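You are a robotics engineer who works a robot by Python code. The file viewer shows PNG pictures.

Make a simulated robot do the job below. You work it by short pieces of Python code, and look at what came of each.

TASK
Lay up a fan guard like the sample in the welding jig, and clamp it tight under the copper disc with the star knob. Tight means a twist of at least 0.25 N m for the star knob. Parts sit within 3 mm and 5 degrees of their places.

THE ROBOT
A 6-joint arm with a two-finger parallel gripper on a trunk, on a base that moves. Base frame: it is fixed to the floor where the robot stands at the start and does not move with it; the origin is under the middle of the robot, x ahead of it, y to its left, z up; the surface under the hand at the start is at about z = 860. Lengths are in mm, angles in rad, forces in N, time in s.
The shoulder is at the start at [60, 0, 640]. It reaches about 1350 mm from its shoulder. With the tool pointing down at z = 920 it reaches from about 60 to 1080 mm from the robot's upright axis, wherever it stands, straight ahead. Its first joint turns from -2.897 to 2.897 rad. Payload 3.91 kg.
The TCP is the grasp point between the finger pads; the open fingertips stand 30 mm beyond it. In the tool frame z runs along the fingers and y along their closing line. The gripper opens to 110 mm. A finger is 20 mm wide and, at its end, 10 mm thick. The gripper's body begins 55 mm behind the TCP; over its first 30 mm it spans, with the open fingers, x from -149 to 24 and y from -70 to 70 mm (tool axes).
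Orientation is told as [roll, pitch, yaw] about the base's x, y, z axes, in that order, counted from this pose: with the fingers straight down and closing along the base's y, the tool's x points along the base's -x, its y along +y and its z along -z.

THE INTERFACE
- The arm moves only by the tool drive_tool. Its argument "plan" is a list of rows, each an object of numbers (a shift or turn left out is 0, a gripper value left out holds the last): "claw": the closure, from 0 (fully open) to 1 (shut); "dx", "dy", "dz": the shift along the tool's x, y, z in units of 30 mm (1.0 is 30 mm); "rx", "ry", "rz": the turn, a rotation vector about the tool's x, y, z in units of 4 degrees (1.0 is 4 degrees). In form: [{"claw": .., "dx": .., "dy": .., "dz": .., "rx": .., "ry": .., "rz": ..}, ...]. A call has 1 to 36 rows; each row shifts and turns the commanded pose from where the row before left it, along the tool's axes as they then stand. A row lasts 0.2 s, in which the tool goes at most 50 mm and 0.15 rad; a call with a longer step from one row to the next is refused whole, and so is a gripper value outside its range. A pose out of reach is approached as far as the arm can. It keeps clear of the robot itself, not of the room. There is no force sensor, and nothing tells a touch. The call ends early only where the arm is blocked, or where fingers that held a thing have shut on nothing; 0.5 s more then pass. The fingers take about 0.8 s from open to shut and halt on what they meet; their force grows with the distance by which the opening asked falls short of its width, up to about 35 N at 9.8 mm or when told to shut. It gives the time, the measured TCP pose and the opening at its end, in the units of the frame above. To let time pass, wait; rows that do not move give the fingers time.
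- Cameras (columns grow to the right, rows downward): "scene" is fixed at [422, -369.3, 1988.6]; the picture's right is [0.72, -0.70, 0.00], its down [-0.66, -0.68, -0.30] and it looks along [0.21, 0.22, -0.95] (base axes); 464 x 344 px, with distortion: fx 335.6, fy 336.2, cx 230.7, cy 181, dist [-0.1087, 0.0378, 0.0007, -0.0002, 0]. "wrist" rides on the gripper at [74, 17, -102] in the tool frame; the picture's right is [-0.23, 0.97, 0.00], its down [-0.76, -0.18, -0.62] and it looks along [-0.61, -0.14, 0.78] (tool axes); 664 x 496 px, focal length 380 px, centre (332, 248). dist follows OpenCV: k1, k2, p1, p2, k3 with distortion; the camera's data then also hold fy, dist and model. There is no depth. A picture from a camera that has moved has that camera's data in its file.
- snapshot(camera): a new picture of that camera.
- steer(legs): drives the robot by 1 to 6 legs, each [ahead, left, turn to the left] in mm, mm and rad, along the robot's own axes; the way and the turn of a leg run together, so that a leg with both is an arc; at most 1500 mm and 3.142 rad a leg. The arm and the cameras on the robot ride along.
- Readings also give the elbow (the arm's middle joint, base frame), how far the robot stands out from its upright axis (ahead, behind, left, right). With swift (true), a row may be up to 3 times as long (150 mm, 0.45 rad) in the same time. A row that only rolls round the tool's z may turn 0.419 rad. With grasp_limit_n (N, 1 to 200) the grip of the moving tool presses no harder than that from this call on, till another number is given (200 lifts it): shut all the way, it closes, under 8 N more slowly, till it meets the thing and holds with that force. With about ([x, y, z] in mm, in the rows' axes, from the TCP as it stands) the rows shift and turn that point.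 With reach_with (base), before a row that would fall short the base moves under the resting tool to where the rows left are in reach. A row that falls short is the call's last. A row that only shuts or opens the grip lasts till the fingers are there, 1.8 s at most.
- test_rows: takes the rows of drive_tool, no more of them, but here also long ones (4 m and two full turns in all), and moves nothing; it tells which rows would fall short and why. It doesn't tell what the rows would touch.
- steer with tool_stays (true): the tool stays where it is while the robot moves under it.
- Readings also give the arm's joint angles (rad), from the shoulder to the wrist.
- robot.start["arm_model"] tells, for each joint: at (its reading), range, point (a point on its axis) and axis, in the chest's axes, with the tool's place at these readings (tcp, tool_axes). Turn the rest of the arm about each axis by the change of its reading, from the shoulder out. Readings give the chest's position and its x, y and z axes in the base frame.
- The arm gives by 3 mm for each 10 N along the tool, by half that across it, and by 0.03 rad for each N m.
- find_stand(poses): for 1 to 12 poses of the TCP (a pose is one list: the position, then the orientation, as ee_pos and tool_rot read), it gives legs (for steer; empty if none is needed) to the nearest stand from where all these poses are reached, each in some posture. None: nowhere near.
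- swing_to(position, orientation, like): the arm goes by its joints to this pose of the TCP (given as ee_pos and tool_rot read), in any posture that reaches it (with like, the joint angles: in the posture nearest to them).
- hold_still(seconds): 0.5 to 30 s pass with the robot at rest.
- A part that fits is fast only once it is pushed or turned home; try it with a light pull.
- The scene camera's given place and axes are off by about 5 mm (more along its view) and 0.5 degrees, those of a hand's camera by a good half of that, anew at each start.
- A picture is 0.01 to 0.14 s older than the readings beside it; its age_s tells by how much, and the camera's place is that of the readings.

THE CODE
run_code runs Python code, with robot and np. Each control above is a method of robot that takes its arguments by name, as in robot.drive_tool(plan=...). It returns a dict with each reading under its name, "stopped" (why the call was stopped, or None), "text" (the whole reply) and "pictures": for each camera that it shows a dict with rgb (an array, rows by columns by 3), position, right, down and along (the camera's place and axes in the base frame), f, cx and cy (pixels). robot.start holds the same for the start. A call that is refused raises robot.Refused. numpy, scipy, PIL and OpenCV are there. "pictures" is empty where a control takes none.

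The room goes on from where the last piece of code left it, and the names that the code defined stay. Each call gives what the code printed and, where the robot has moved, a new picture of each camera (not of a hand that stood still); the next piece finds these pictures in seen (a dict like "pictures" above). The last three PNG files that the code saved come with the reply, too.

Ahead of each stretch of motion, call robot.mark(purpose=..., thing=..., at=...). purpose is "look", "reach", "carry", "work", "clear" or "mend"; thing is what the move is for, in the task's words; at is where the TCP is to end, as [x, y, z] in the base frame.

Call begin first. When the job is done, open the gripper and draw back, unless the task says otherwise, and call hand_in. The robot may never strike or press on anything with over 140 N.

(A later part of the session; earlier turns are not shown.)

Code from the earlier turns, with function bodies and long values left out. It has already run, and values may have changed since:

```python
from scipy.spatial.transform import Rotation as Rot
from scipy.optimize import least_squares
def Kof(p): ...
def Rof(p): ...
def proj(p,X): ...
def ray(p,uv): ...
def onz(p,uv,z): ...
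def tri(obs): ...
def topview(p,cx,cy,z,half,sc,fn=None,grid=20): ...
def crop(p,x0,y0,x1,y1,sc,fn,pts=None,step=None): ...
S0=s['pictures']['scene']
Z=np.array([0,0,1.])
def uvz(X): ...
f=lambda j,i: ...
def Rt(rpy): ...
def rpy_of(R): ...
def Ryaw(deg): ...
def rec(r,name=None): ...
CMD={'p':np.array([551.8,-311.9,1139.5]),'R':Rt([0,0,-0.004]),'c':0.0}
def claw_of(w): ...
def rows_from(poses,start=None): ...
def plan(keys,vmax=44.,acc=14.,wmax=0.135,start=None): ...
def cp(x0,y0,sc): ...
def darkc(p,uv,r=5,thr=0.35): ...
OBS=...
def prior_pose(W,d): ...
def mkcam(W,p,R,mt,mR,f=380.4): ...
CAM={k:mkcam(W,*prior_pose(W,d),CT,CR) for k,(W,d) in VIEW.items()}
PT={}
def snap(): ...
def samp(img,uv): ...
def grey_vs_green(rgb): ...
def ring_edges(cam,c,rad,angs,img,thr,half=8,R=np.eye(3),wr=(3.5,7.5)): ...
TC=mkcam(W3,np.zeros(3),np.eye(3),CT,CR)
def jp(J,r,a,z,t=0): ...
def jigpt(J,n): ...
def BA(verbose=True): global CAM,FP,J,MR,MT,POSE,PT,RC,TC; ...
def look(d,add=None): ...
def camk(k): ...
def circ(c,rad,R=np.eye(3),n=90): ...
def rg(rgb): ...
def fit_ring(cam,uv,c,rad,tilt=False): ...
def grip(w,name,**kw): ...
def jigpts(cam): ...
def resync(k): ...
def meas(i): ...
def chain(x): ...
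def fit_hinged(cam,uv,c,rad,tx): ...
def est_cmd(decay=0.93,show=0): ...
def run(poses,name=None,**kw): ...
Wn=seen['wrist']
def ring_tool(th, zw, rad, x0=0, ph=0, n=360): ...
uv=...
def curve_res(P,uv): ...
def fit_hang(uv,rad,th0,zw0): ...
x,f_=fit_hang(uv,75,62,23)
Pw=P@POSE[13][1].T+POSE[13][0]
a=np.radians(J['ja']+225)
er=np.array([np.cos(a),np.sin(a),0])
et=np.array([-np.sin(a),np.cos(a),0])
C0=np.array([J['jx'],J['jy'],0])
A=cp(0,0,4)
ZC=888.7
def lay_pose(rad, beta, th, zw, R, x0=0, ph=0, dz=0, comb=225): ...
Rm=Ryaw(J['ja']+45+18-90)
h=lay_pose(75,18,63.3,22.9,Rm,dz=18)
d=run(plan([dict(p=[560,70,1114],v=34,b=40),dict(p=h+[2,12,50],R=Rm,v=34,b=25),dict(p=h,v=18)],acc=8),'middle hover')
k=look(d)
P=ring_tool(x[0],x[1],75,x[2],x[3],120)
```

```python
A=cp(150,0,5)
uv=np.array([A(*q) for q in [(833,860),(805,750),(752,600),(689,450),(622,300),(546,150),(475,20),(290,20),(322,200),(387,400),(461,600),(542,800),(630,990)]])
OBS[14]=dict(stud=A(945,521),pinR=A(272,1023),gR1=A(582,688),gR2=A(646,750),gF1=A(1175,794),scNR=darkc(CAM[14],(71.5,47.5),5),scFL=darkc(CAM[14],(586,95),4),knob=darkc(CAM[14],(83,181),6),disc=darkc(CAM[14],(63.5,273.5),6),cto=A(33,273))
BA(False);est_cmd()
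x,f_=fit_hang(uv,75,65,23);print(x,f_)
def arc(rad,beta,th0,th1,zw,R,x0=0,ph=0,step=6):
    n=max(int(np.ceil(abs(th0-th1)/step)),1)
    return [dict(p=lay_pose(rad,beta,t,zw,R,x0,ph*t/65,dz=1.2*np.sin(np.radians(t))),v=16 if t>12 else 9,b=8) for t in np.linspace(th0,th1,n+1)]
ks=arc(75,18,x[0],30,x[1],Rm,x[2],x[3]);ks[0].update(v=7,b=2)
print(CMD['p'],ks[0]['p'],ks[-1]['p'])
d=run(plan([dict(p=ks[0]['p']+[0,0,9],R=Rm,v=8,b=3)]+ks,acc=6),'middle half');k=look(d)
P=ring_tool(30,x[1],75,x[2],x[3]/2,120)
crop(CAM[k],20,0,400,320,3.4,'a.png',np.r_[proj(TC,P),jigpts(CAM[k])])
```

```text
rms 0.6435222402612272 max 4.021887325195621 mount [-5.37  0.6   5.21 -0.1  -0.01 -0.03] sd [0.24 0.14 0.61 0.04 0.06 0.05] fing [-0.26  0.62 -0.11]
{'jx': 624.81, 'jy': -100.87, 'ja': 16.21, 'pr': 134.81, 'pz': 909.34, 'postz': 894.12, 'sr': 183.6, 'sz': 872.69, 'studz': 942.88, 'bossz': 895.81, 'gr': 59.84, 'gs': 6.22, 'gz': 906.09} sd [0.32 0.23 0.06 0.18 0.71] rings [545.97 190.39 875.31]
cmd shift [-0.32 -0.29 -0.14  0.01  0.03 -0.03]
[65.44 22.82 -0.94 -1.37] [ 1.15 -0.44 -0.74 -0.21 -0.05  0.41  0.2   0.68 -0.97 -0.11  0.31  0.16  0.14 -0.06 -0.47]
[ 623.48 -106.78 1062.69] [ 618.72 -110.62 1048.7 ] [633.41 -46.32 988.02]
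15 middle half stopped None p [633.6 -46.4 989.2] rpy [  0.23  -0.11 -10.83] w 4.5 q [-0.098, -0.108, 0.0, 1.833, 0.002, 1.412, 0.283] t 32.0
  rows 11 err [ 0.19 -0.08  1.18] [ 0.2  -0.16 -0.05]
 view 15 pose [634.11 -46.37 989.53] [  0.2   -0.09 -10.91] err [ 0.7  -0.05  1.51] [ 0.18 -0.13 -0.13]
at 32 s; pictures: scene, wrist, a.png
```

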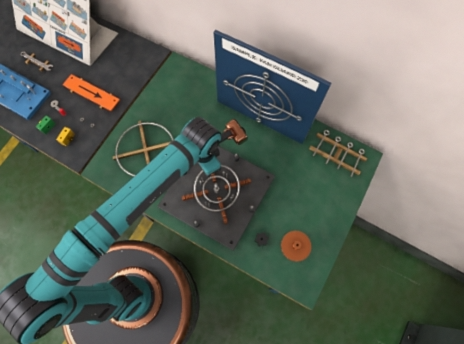

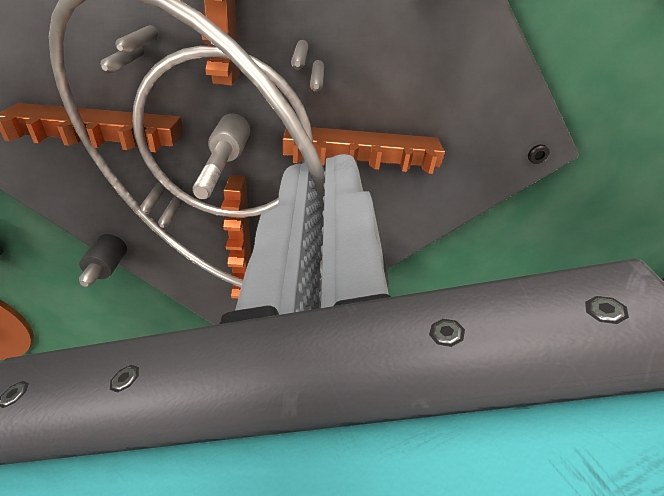

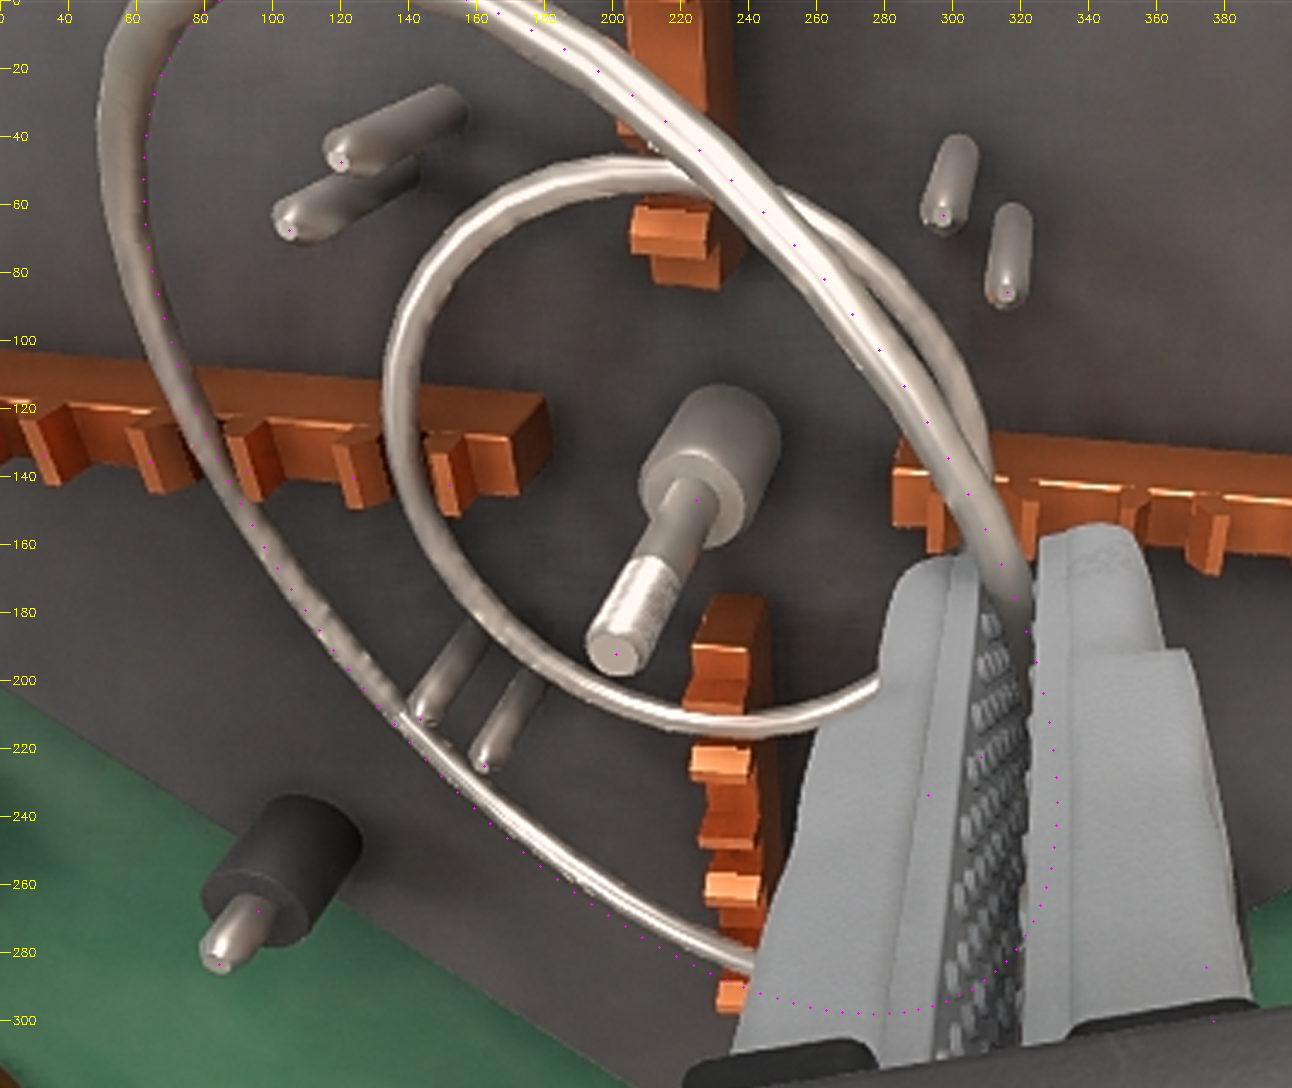

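```python
A=cp(20,0,3.4)
uv=np.array([A(*q) for q in [(1000,560),(948,450),(845,300),(758,200),(645,100),(520,18),(150,25),(122,130),(130,250),(168,370),(238,490),(310,600),(400,712),(500,812),(600,888),(740,958)]])
x,f_=fit_hang(uv,75,30,23);print(x,f_)
P=ring_tool(x[0],x[1],75,x[2],x[3],3600)
Pw=P@POSE[15][1].T+POSE[15][0];N=jp(J,75,225,ZC+2.5);i=np.linalg.norm(Pw-N,axis=1).argmin();print(i,Pw[i]-N)
crop(CAM[15],20,0,400,320,3.4,'a.png',proj(TC,P[::30]))
```

```text
[29.98 24.09 -0.32  1.72] [ 0.46 -0.41 -0.27 -0.51 -0.03  0.57  0.1   0.3  -0.89 -1.18  1.36  1.08  0.31 -0.6  -0.73  0.24  0.36 -0.16]
1645 [ 0.01 -0.38  0.8 ]
at 32 s; pictures: a.png
```

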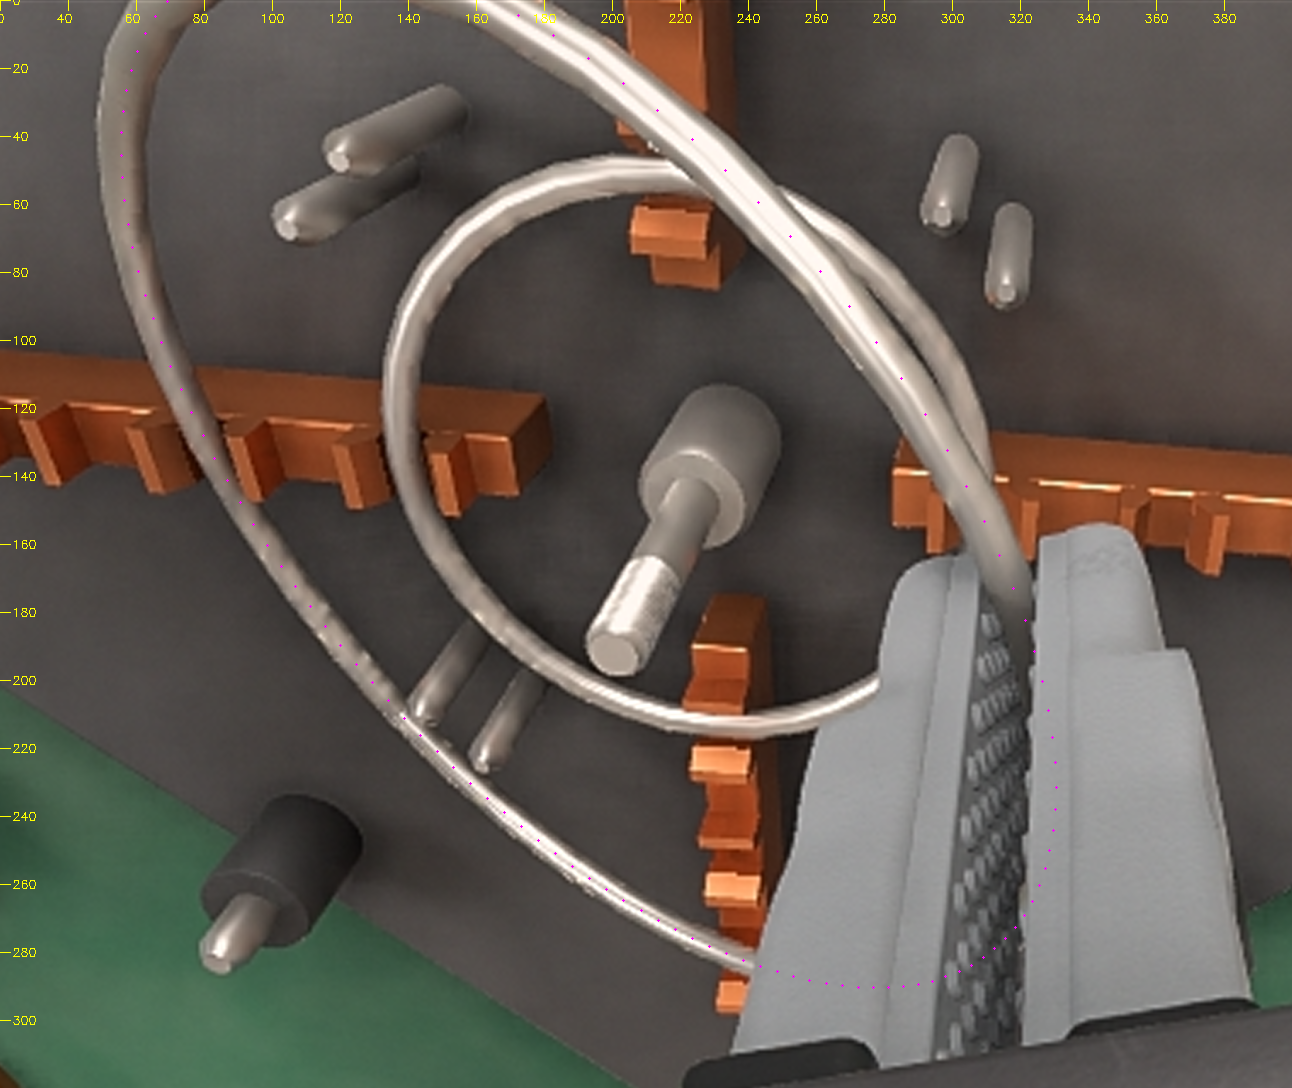

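```python
est_cmd()
ks=arc(75,18,24,0,24.3,Rm,0,0);ks[-1]['p']=ks[-1]['p']-[0,0,.5]
d=run(plan(ks,acc=6),'middle down');k=look(d)
crop(CAM[k],0,0,450,350,2.9,'a.png',np.r_[proj(CAM[k],circ(jp(J,0,0,ZC+2.5),75)),jigpts(CAM[k])])
```

```text
cmd shift [ 0.09 -0.02  0.26  0.02 -0.03 -0.01]
16 middle down stopped None p [639.2 -27.1 915. ] rpy [  0.23  -0.11 -10.83] w 4.6 q [-0.133, -0.08, 0.0, 1.941, 0.002, 1.276, 0.318] t 34.5
  rows 10 err [0.41 0.29 0.  ] [ 0.19 -0.13 -0.04]
 view 16 pose [638.83 -27.01 915.23] [  0.18  -0.16 -10.84] err [0.04 0.38 0.23] [ 0.13 -0.16 -0.04]
at 34 s; pictures: scene, wrist, a.png
```

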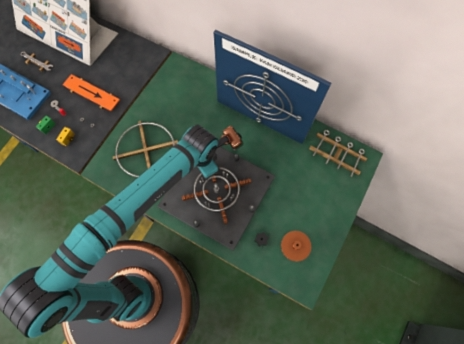

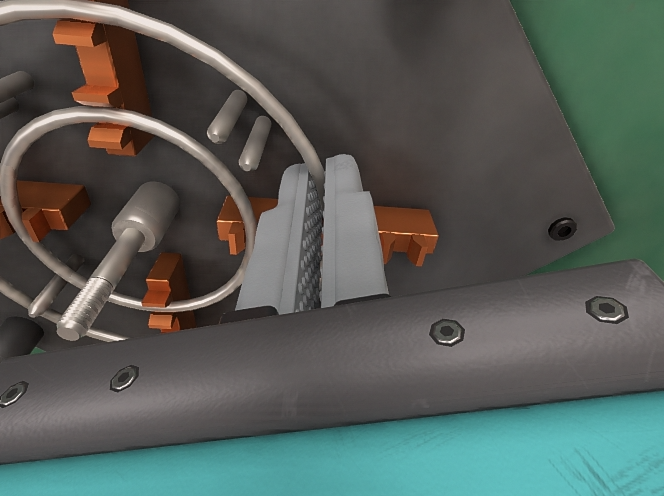

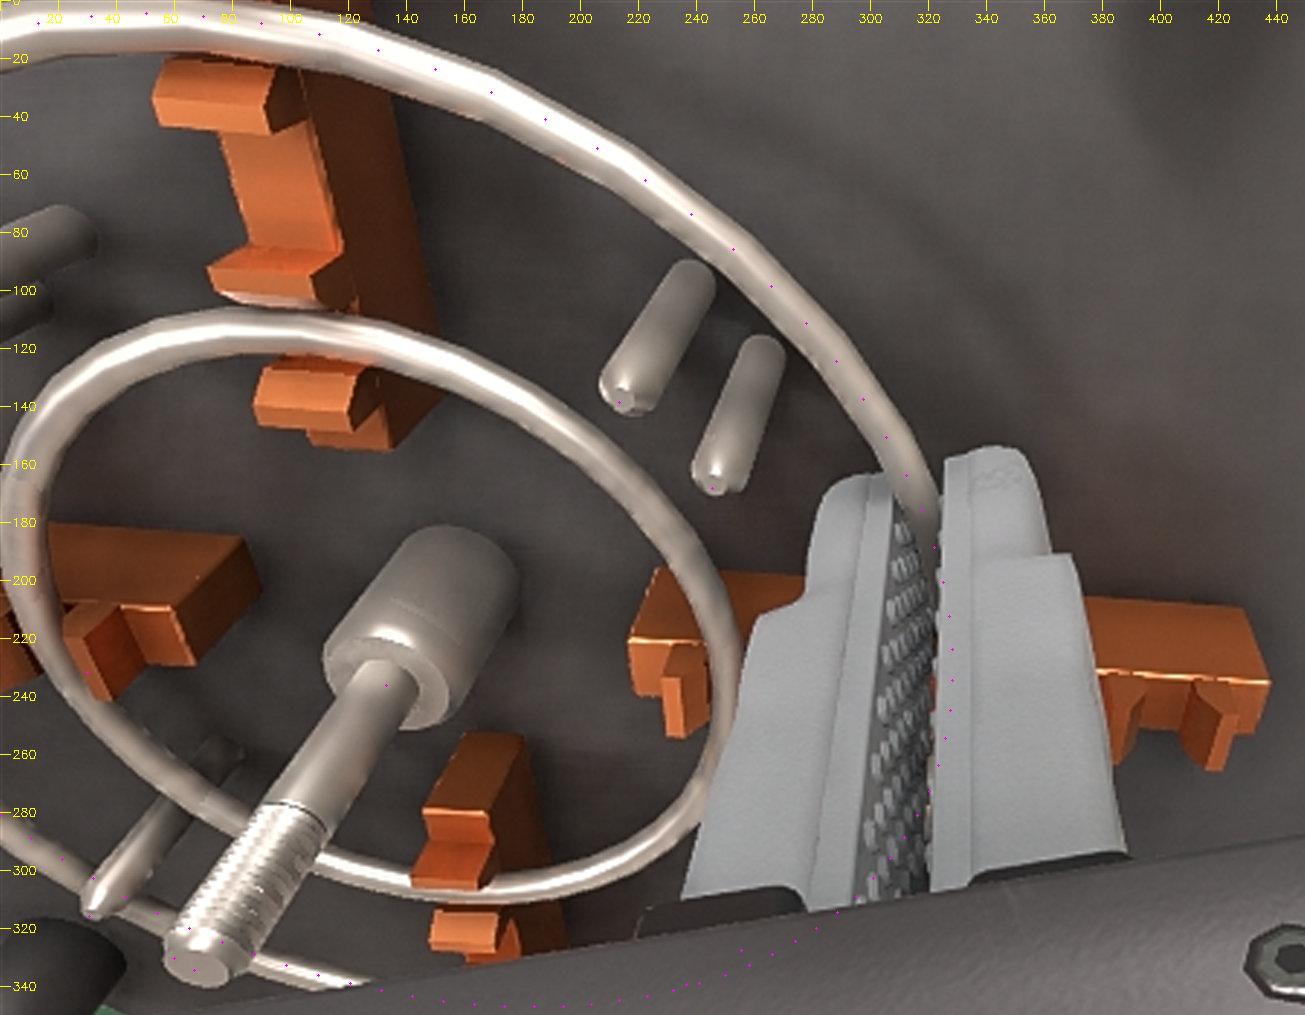

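```python
ends=onz(CAM[13],[(217.5,24),(541,85.5)],872.5);print(ends,np.degrees(np.arctan2(*(ends[1]-ends[0])[1::-1])))
e=ring_edges(CAM[13],RC,105,np.arange(0,360,3),rg(CAM[13]['rgb']),0,half=7,wr=(4.3,6.5))
xo,f_=fit_ring(CAM[13],e[:,:2],RC,105);print(len(e),xo,np.std(f_))
assert np.linalg.norm(xo-RC)<2
robot.mark(purpose='clear',thing='middle ring',at=[639,-27,960])
d=grip(15,'release')
est_cmd()
Ro=Ryaw(J['ja']+45+14-90);ey=Ro[:,1];p0=CMD['p'].copy()
g=np.array([546.2,190.5,875.3+19])+104.9*ey;print(g)
robot.mark(purpose='reach',thing='outer ring',at=g.tolist())
d=run(plan([dict(p=[p0[0],p0[1],930],v=18),dict(p=[p0[0],p0[1],970],b=20),dict(p=g+[0,-3,60],R=Ro,w=20,b=35),dict(p=g+[0,0,22],v=22),dict(p=g,v=10)]),'at outer');k=look(d)
e=ring_edges(CAM[k],RC,105,np.arange(0,360,2),rg(CAM[k]['rgb']),0,half=7,wr=(4.3,6.1))
X=onz(CAM[k],e[:,:2],875.3);o=least_squares(lambda q:np.hypot(X[:,0]-q[0],X[:,1]-q[1])-105,RC[:2]);print(len(e),o.x,POSE[k][1].T@(np.r_[o.x,875.3]-POSE[k][0]))
```

```text
[[487.87  85.08 872.5 ]
 [603.56 295.2  872.5 ]] 61.16289359552996
36 [545.88 190.05 874.89] 0.1521580619250313
17 release stopped None p [639.3 -26.9 916.2] rpy [  0.23  -0.11 -10.83] w 14.6 q [-0.133, -0.079, 0.0, 1.939, 0.002, 1.276, 0.318] t 35.0
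  rows 1 err [0.51 0.49 1.2 ] [ 0.19 -0.13 -0.04]
cmd shift [ 0.06  0.11  0.08  0.03 -0.03 -0.01]
[572.97 291.93 894.3 ]
18 at outer stopped None p [574.3 291.4 892.8] rpy [  0.17   0.11 -14.61] w 20.8 q [-0.696, 0.044, 0.0, 1.848, 0.0, 1.244, 0.948] t 38.8
  rows 16 err [ 1.33 -0.53 -1.5 ] [0.2  0.07 0.18]
 view 18 pose [573.32 292.56 892.86] [  0.12  -0.03 -14.66] err [ 0.35  0.63 -1.44] [ 0.11 -0.06  0.13]
18 [545.25 190.59] [   1.37 -105.79   17.34]
at 39 s; pictures: scene, wrist
```

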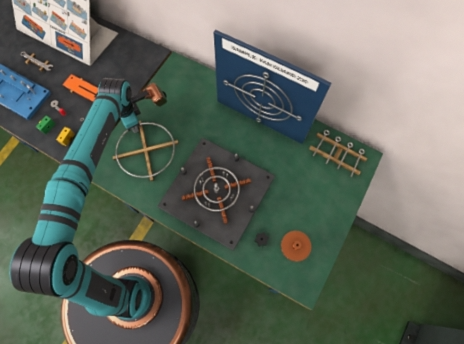

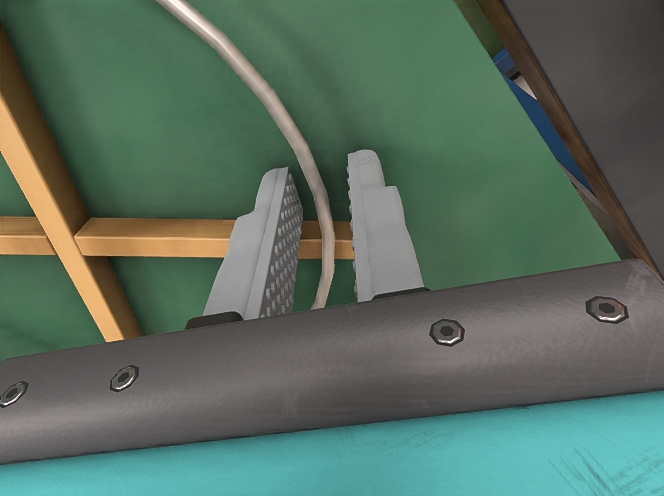

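```python
d=grip(0,'grip outer');assert 2<d['w']<7
robot.mark(purpose='carry',thing='outer ring',at=jp(J,105,59,910).tolist())
F=CMD['p']-207*ey
h=lay_pose(105,14,79,19,Ro,dz=27);print(h)
ks=[dict(p=F+209*(np.cos(t)*ey+np.sin(t)*Z),v=16 if t<.2 else 32) for t in np.radians([8,22,36,50,62])]
ks+=[dict(p=F+45*ey+252*Z,v=32,b=35),dict(p=[560,30,1194],v=34,b=50),dict(p=h+[-2,20,48],v=34,b=25),dict(p=h,v=18)]
d=run(plan(ks,acc=8),'outer hover');k=look(d)
P=ring_tool(79,18.5,105,0,0,120)
crop(CAM[k],150,0,400,250,5,'a.png',np.r_[proj(TC,P),jigpts(CAM[k])])
```

```text
19 grip outer stopped None p [574.4 291.8 892.7] rpy [  0.06   0.11 -14.73] w 5.0 q [-0.696, 0.045, 0.0, 1.847, 0.0, 1.246, 0.949] t 39.8
  rows 1 err [ 1.43 -0.13 -1.6 ] [0.08 0.1  0.06]
[ 608.83 -161.41 1140.28]
20 outer hover stopped None p [ 611.8 -160.3 1139.5] rpy [  0.17   0.11 -14.61] w 4.1 q [0.122, -0.129, 0.0, 1.576, 0.002, 1.693, 0.131] t 46.0
  rows 26 err [ 2.97  1.11 -0.78] [0.2  0.07 0.18]
 view 20 pose [ 610.48 -160.4  1138.99] [  0.14   0.08 -14.66] err [ 1.65  1.   -1.29] [0.15 0.04 0.13]
at 46 s; pictures: scene, wrist, a.png
```

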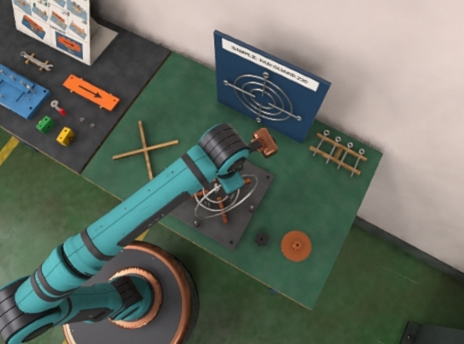

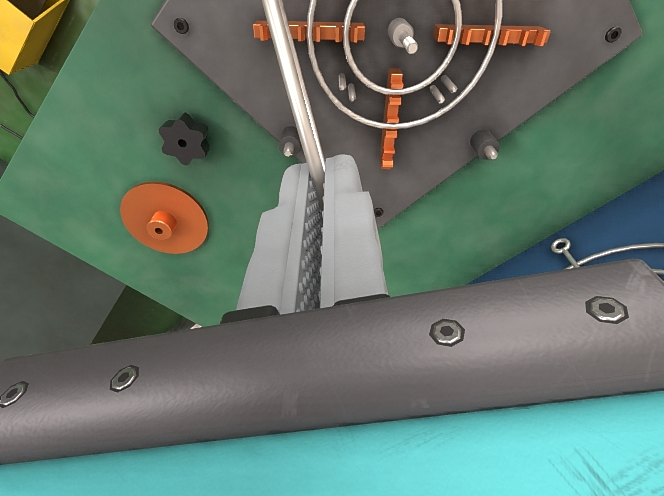

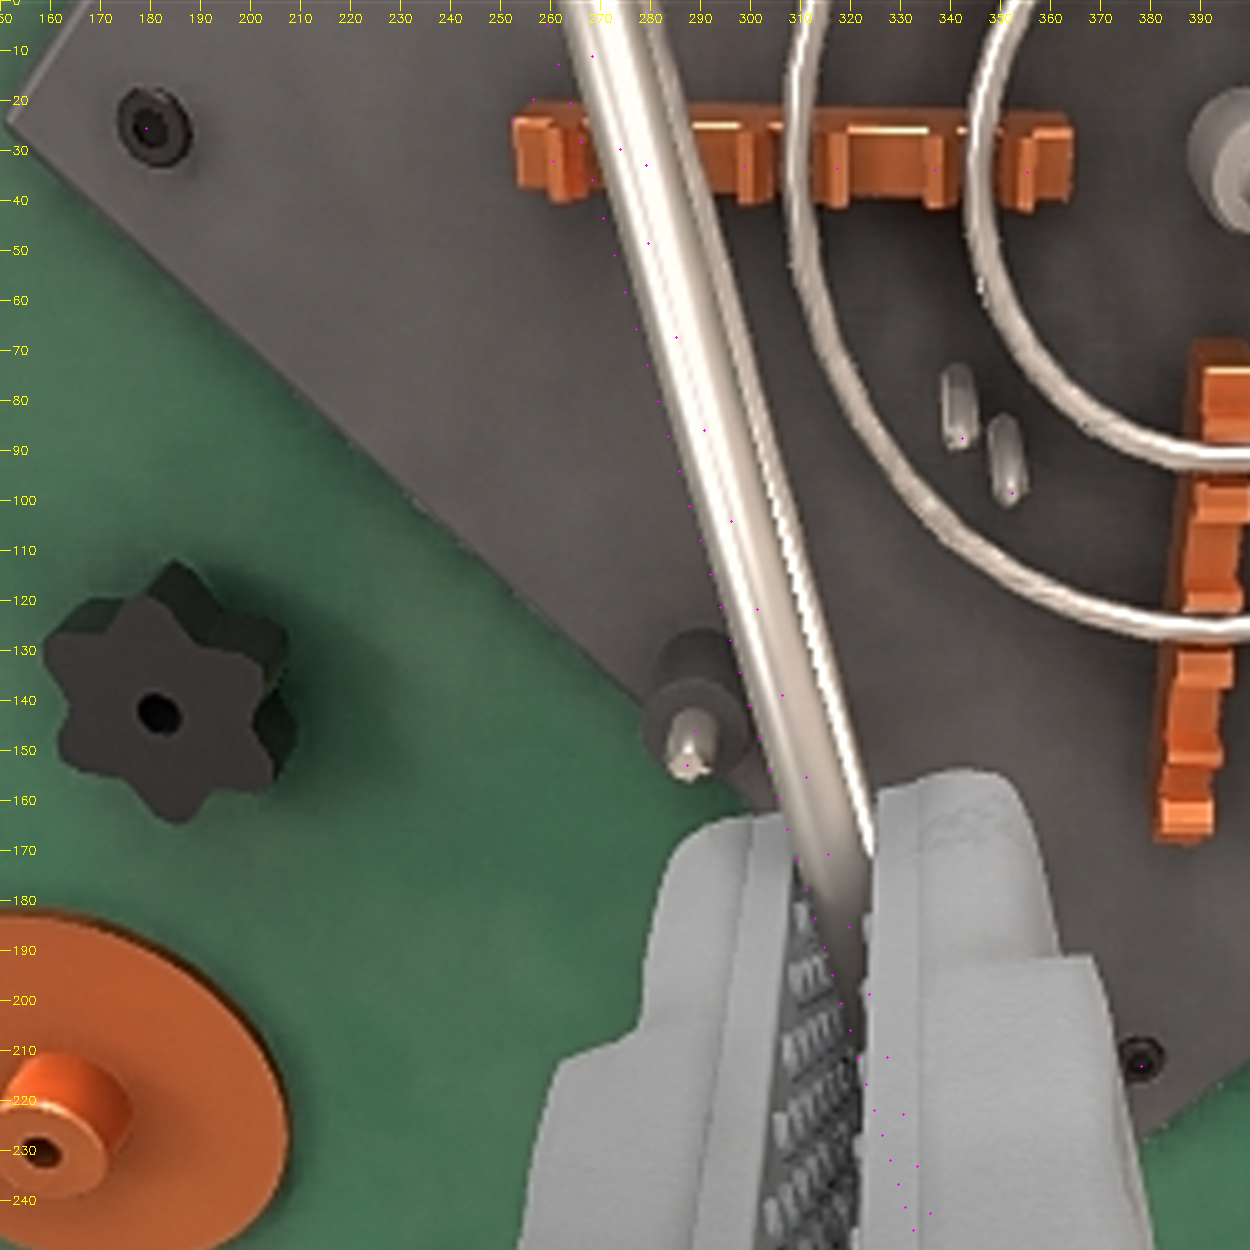

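```python
A=cp(150,0,5)
OBS[20]=dict(scNR=A(151,127),pinR=A(687,765),scFR=A(1140,1060),knob=A(159,713),disc=A(43,1153),scFL=darkc(CAM[20],(613,35),4))
BA(False);est_cmd()
uv=np.array([A(*q) for q in [(833,860),(806,750),(762,600),(720,450),(678,300),(637,150),(602,20),(646,20),(697,200),(749,400),(802,600),(855,800)]])
def fit_hang2(uv,rad,th0,zw0):
    o=least_squares(lambda q:np.r_[curve_res(proj(TC,ring_tool(q[0],q[1],rad,q[2],q[3],1440)[:260]),uv[:7]),curve_res(proj(TC,ring_tool(q[0],q[1],rad,q[2],q[3],1440)[500:1100]),uv[7:]),(q[1]-zw0)/1,q[2]/1,q[3]/1],[th0,zw0,0,0]);return o.x,o.fun
x,f_=fit_hang2(uv,105,84,18.5);print(x,f_)
# scene camera, corrected on known points
Bq=cp(150,125,7);Cq=cp(160,130,7)
sp=[(jigpt(J,'scFL'),Bq(376,127)),(jigpt(J,'scFR'),Bq(823,362)),(jigpt(J,'scNL'),Bq(99,552)),(jigpt(J,'scNR'),Cq(497,785)),(PT['knob'],Cq(709,760)),(PT['disc'],Cq(959,802)),(np.r_[RC[:2],872.5],(144.7,149.0))]
def scam(q):
    M=Rof(S0)@Rot.from_rotvec(np.radians(q[3:])).as_matrix();c=dict(S0);c.update(position=S0['position']+q[:3],right=M[0],down=M[1],along=M[2]);return c
o=least_squares(lambda q:np.r_[(proj(scam(q),[a for a,b in sp])-[b for a,b in sp]).ravel()/.2,q[:3]/6,q[3:]/.5],np.zeros(6));SC=scam(o.x);print(o.x,o.fun)
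P=ring_tool(x[0],x[1],105,x[2],x[3],120)
crop(seen['wrist'],230,0,380,200,6,'a.png',proj(TC,P))
Pw=P@POSE[20][1].T+POSE[20][0];print(Pw[Pw[:,2].argmin()])
crop(seen['scene'],180,155,275,245,11,'c.png',proj(SC,np.r_[Pw,circ(jp(J,0,0,ZC+2.5),75)]))
```

```text
rms 0.6562768951718521 max 3.80864297385626 mount [-5.33  0.63  5.25 -0.12  0.01 -0.03] sd [0.23 0.14 0.61 0.04 0.06 0.05] fing [-0.25  0.62 -0.11]
{'jx': 624.85, 'jy': -100.87, 'ja': 16.22, 'pr': 134.82, 'pz': 909.37, 'postz': 894.12, 'sr': 183.51, 'sz': 872.61, 'studz': 942.88, 'bossz': 895.85, 'gr': 59.83, 'gs': 6.22, 'gz': 906.1} sd [0.31 0.22 0.06 0.18 0.71] rings [545.99 190.39 875.32]
cmd shift [ 0.59  0.21 -0.56  0.02  0.01  0.05]
[82.85 19.02  0.   -0.04] [-0.19 -0.91 -0.42 -0.22  0.06  0.23  0.34 -0.01  0.32 -0.08 -0.14 -0.05  0.52  0.   -0.04]
[  2.9    4.84 -11.14  -0.02   0.58   0.2 ] [-1.03 -0.77 -0.78 -0.02  0.88  0.37 -0.96 -0.95  0.76  0.29  0.11  0.71  1.    0.3   0.48  0.81 -1.86 -0.05  1.16  0.41]
[ 603.75 -185.24  911.78]
at 46 s; pictures: a.png, c.png
```

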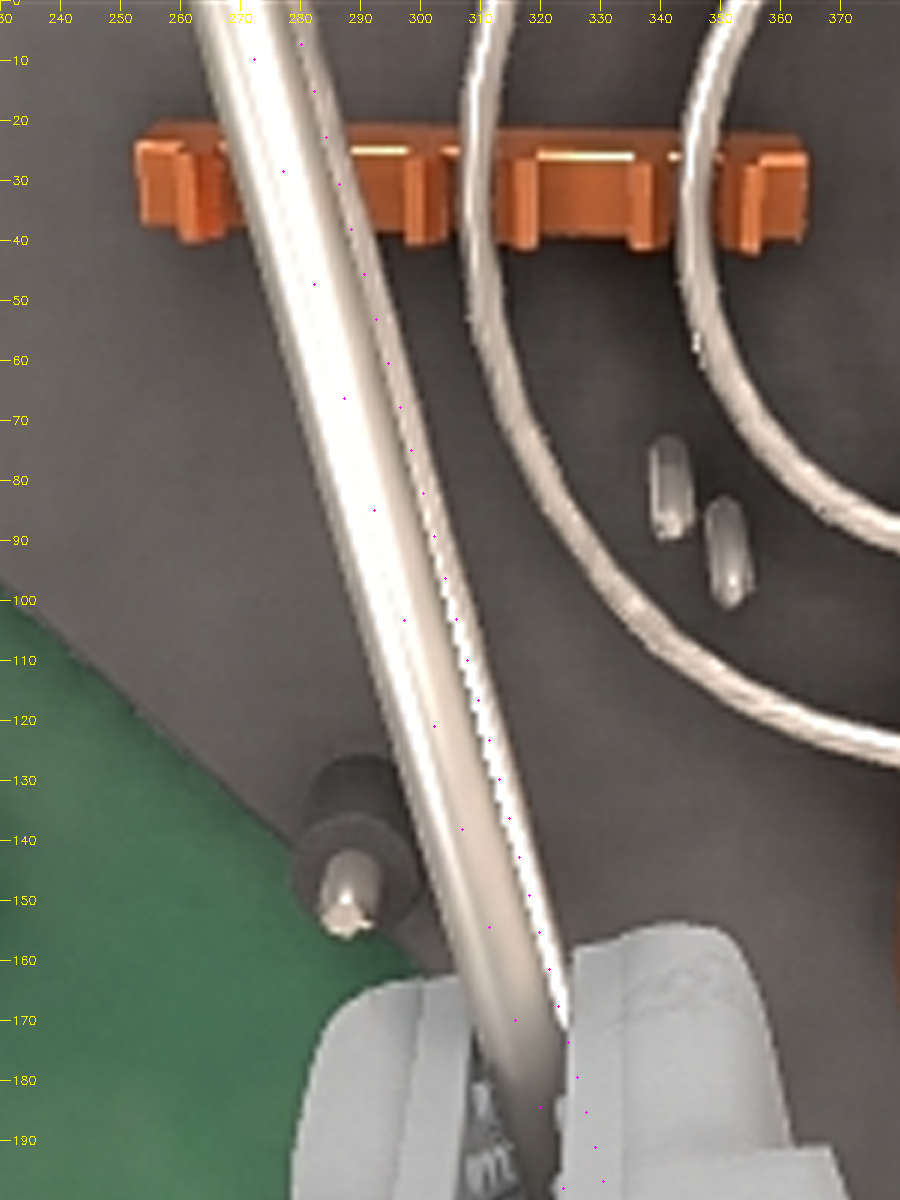

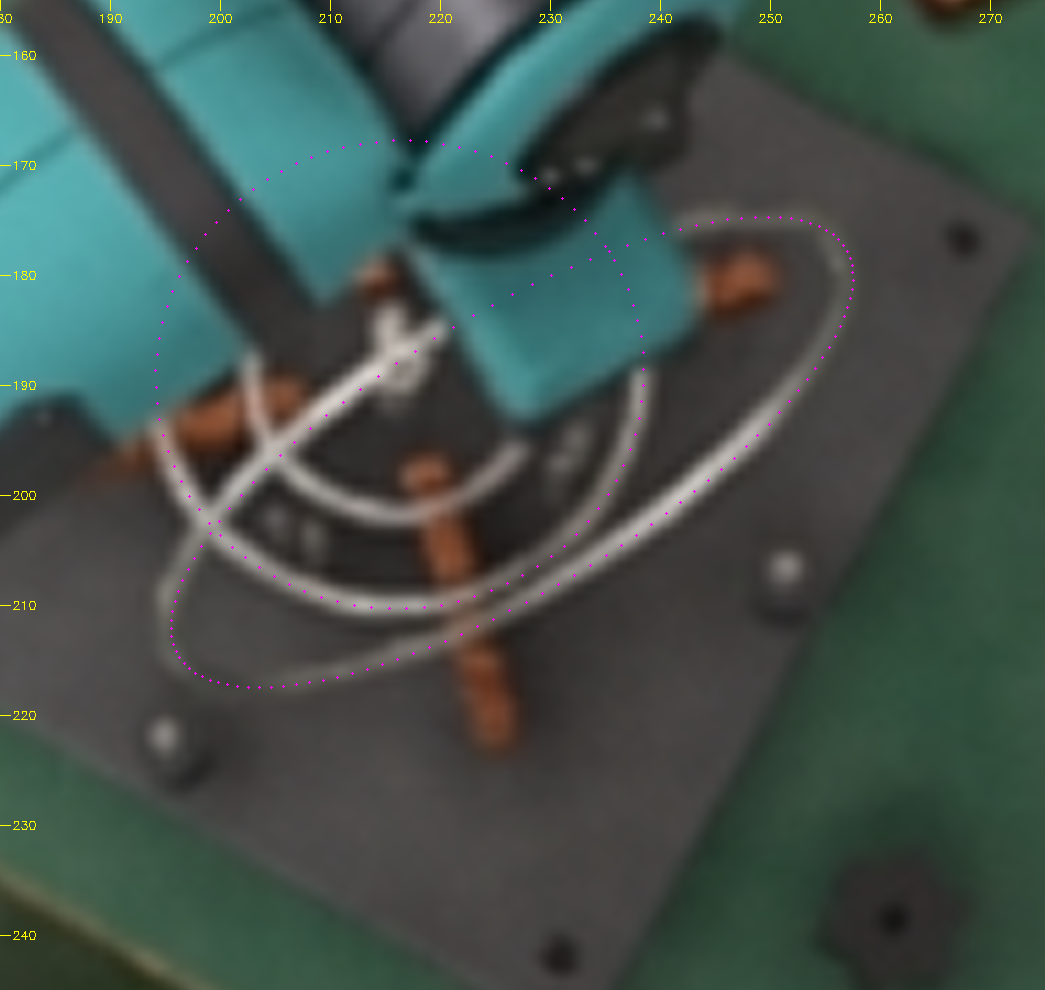

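```python
ks=arc(105,14,83.0,22,19,Ro,1.0,0);ks[0].update(v=7,b=2)
for i,a in enumerate((.8,.6,.3)): ks[i]['p']=ks[i]['p']+[0,0,a]
print(CMD['p'],ks[0]['p'],ks[-1]['p'])
d=run(plan([dict(p=ks[0]['p']+[0,0,13],R=Ro,v=8,b=4)]+ks,acc=5),'outer half');k=look(d)
P=ring_tool(22,20,105,1,0,160)
crop(CAM[k],0,0,400,360,3.2,'a.png',np.r_[proj(TC,P),jigpts(CAM[k])])
Sn=robot.snapshot(camera='scene')['pictures']['scene']
crop(Sn,175,145,275,245,11,'c.png',proj(SC,P@POSE[k][1].T+POSE[k][0]))
```

```text
[ 609.42 -161.2  1139.72] [ 606.21 -175.45 1117.53] [648.73 -14.36 988.15]
21 outer half stopped None p [649.4 -13.  988.9] rpy [  0.06   0.11 -14.61] w 4.8 q [-0.154, -0.077, 0.0, 1.801, 0.0, 1.415, 0.407] t 50.7
  rows 21 err [0.67 1.36 0.75] [0.08 0.1  0.18]
 view 21 pose [648.83 -13.66 988.75] [  0.05   0.07 -14.63] err [0.1 0.7 0.6] [0.07 0.06 0.16]
at 51 s; pictures: scene, wrist, a.png, c.png
```

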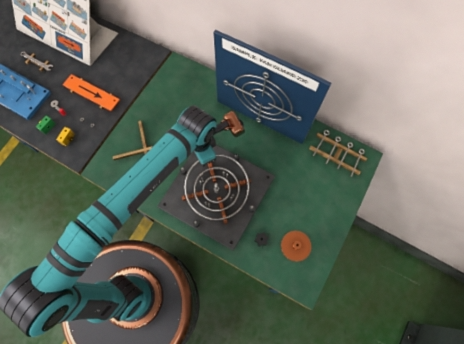

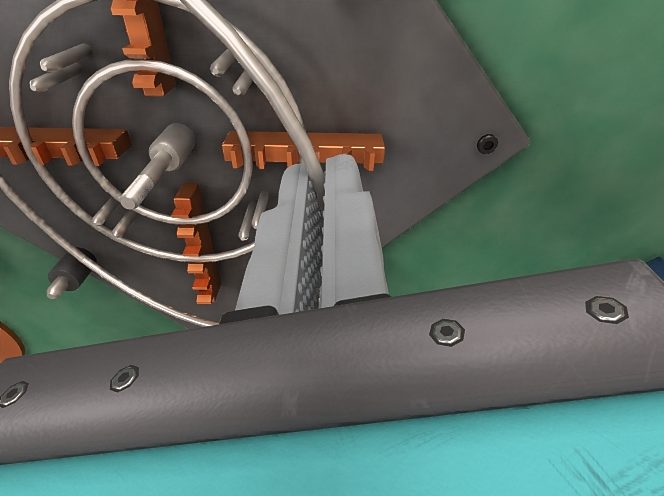

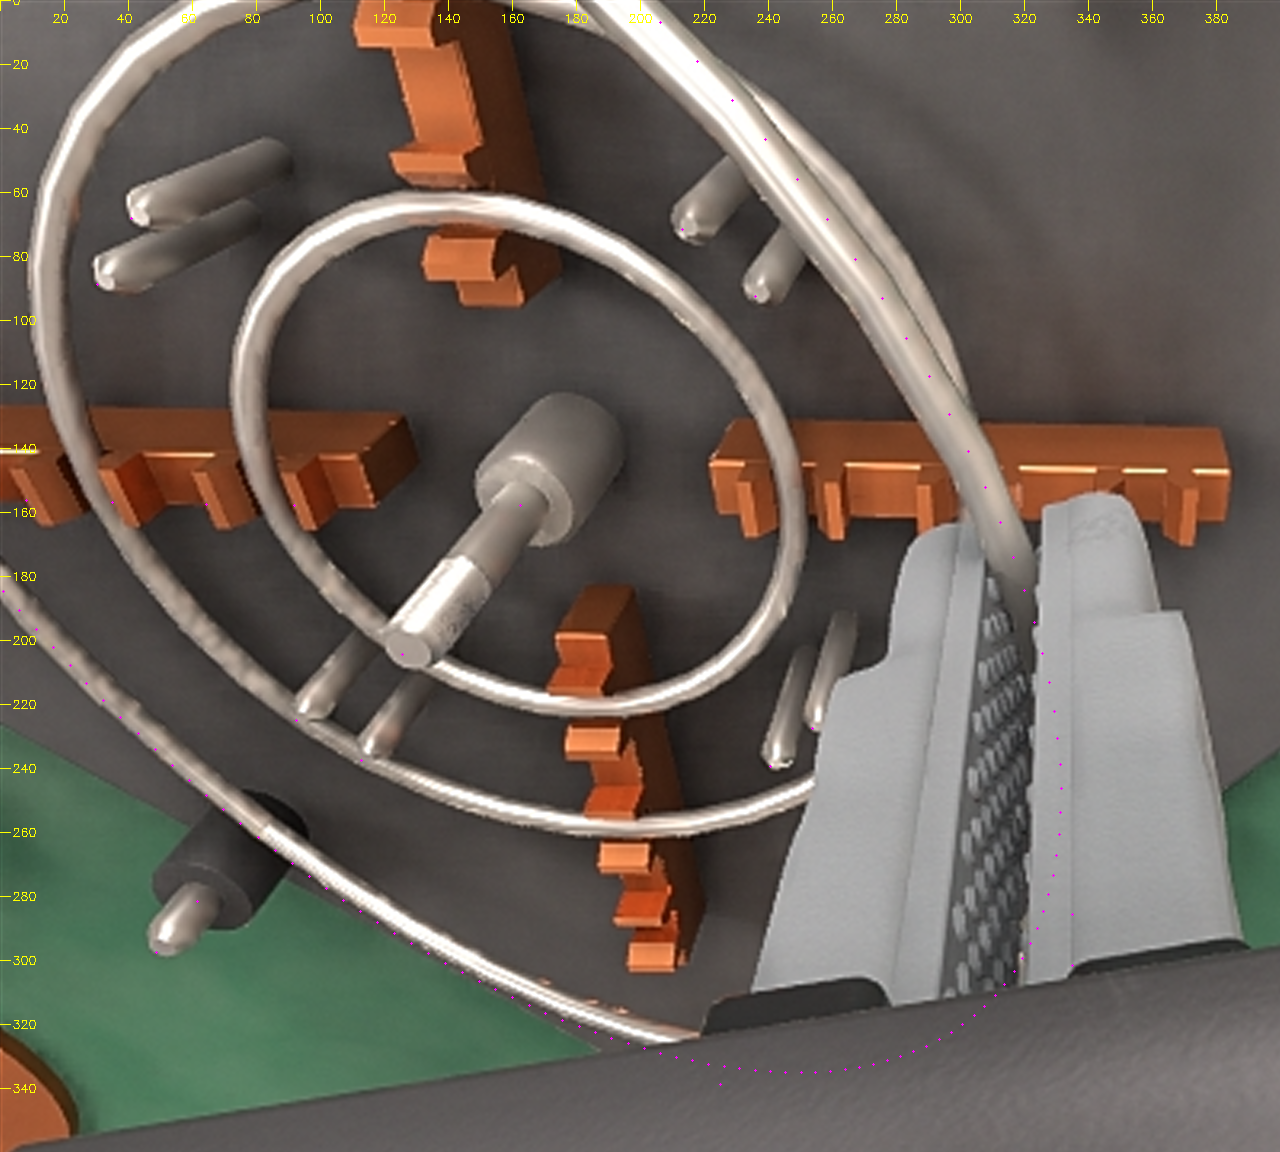

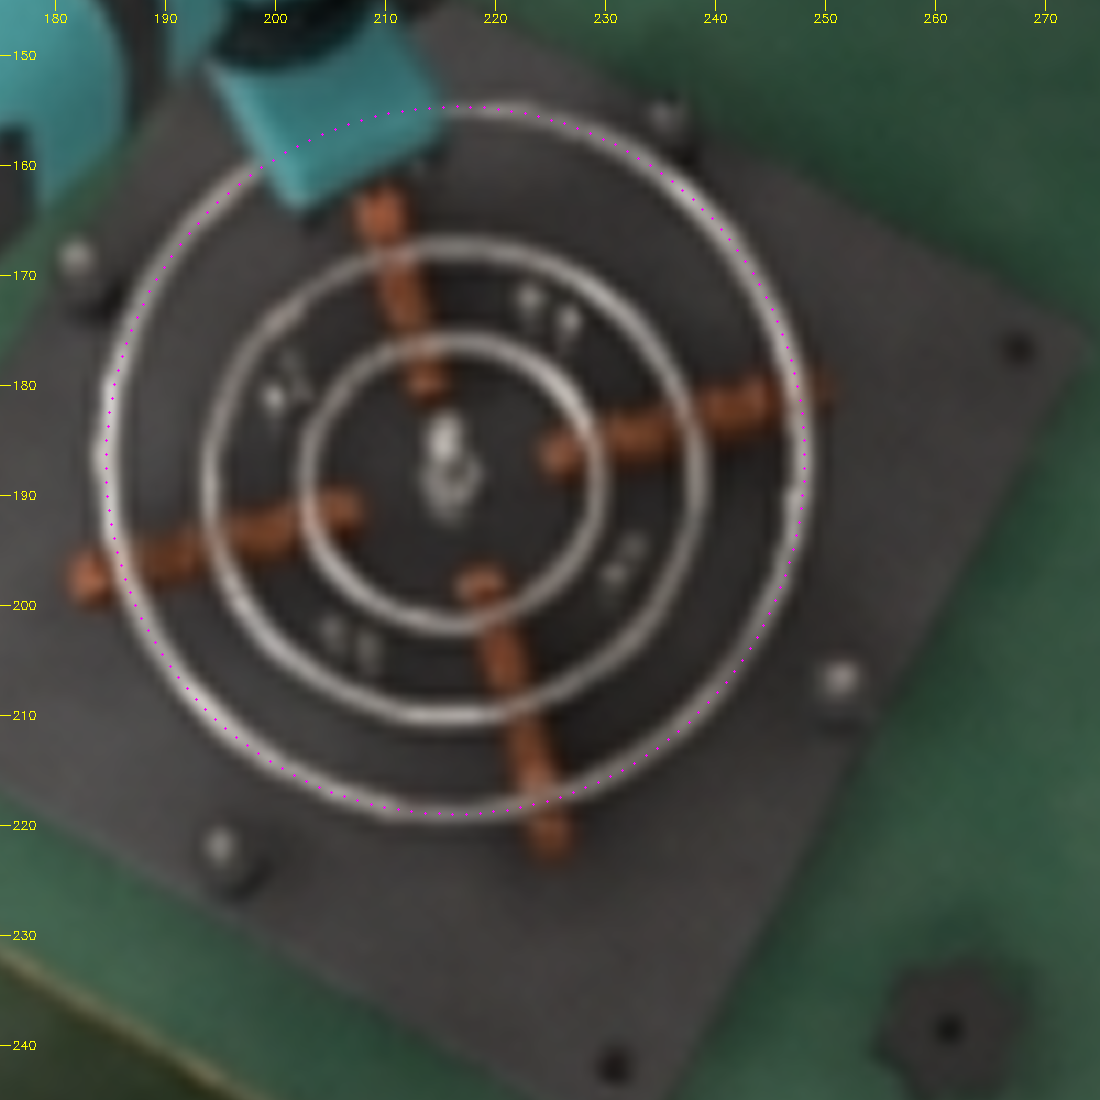

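```python
est_cmd()
ks=arc(105,14,17,0,20,Ro,1.8,0);ks[-1]['p']=ks[-1]['p']-[0,0,.5]
d=run(plan(ks,acc=6),'outer down');k=look(d)
crop(CAM[k],0,0,450,350,2.9,'a.png',np.r_[proj(CAM[k],circ(jp(J,0,0,ZC+2.5),105,n=160)),jigpts(CAM[k])])
Sn=robot.snapshot(camera='scene')['pictures']['scene']
crop(Sn,175,145,275,245,11,'c.png',proj(SC,circ(jp(J,0,0,ZC+2.5),105)))
```

```text
cmd shift [0.04 0.14 0.09 0.01 0.01 0.03]
22 outer down stopped None p [653.8   0.2 911.3] rpy [  0.     0.06 -14.84] w 4.9 q [-0.18, -0.045, 0.0, 1.911, 0.0, 1.276, 0.436] t 53.2
  rows 10 err [0.45 0.2  0.6 ] [ 0.01  0.05 -0.08]
 view 22 pose [653.31   0.64 911.45] [ -0.05   0.03 -14.89] err [-0.04  0.64  0.75] [-0.05  0.04 -0.13]
at 53 s; pictures: scene, wrist, a.png, c.png
```

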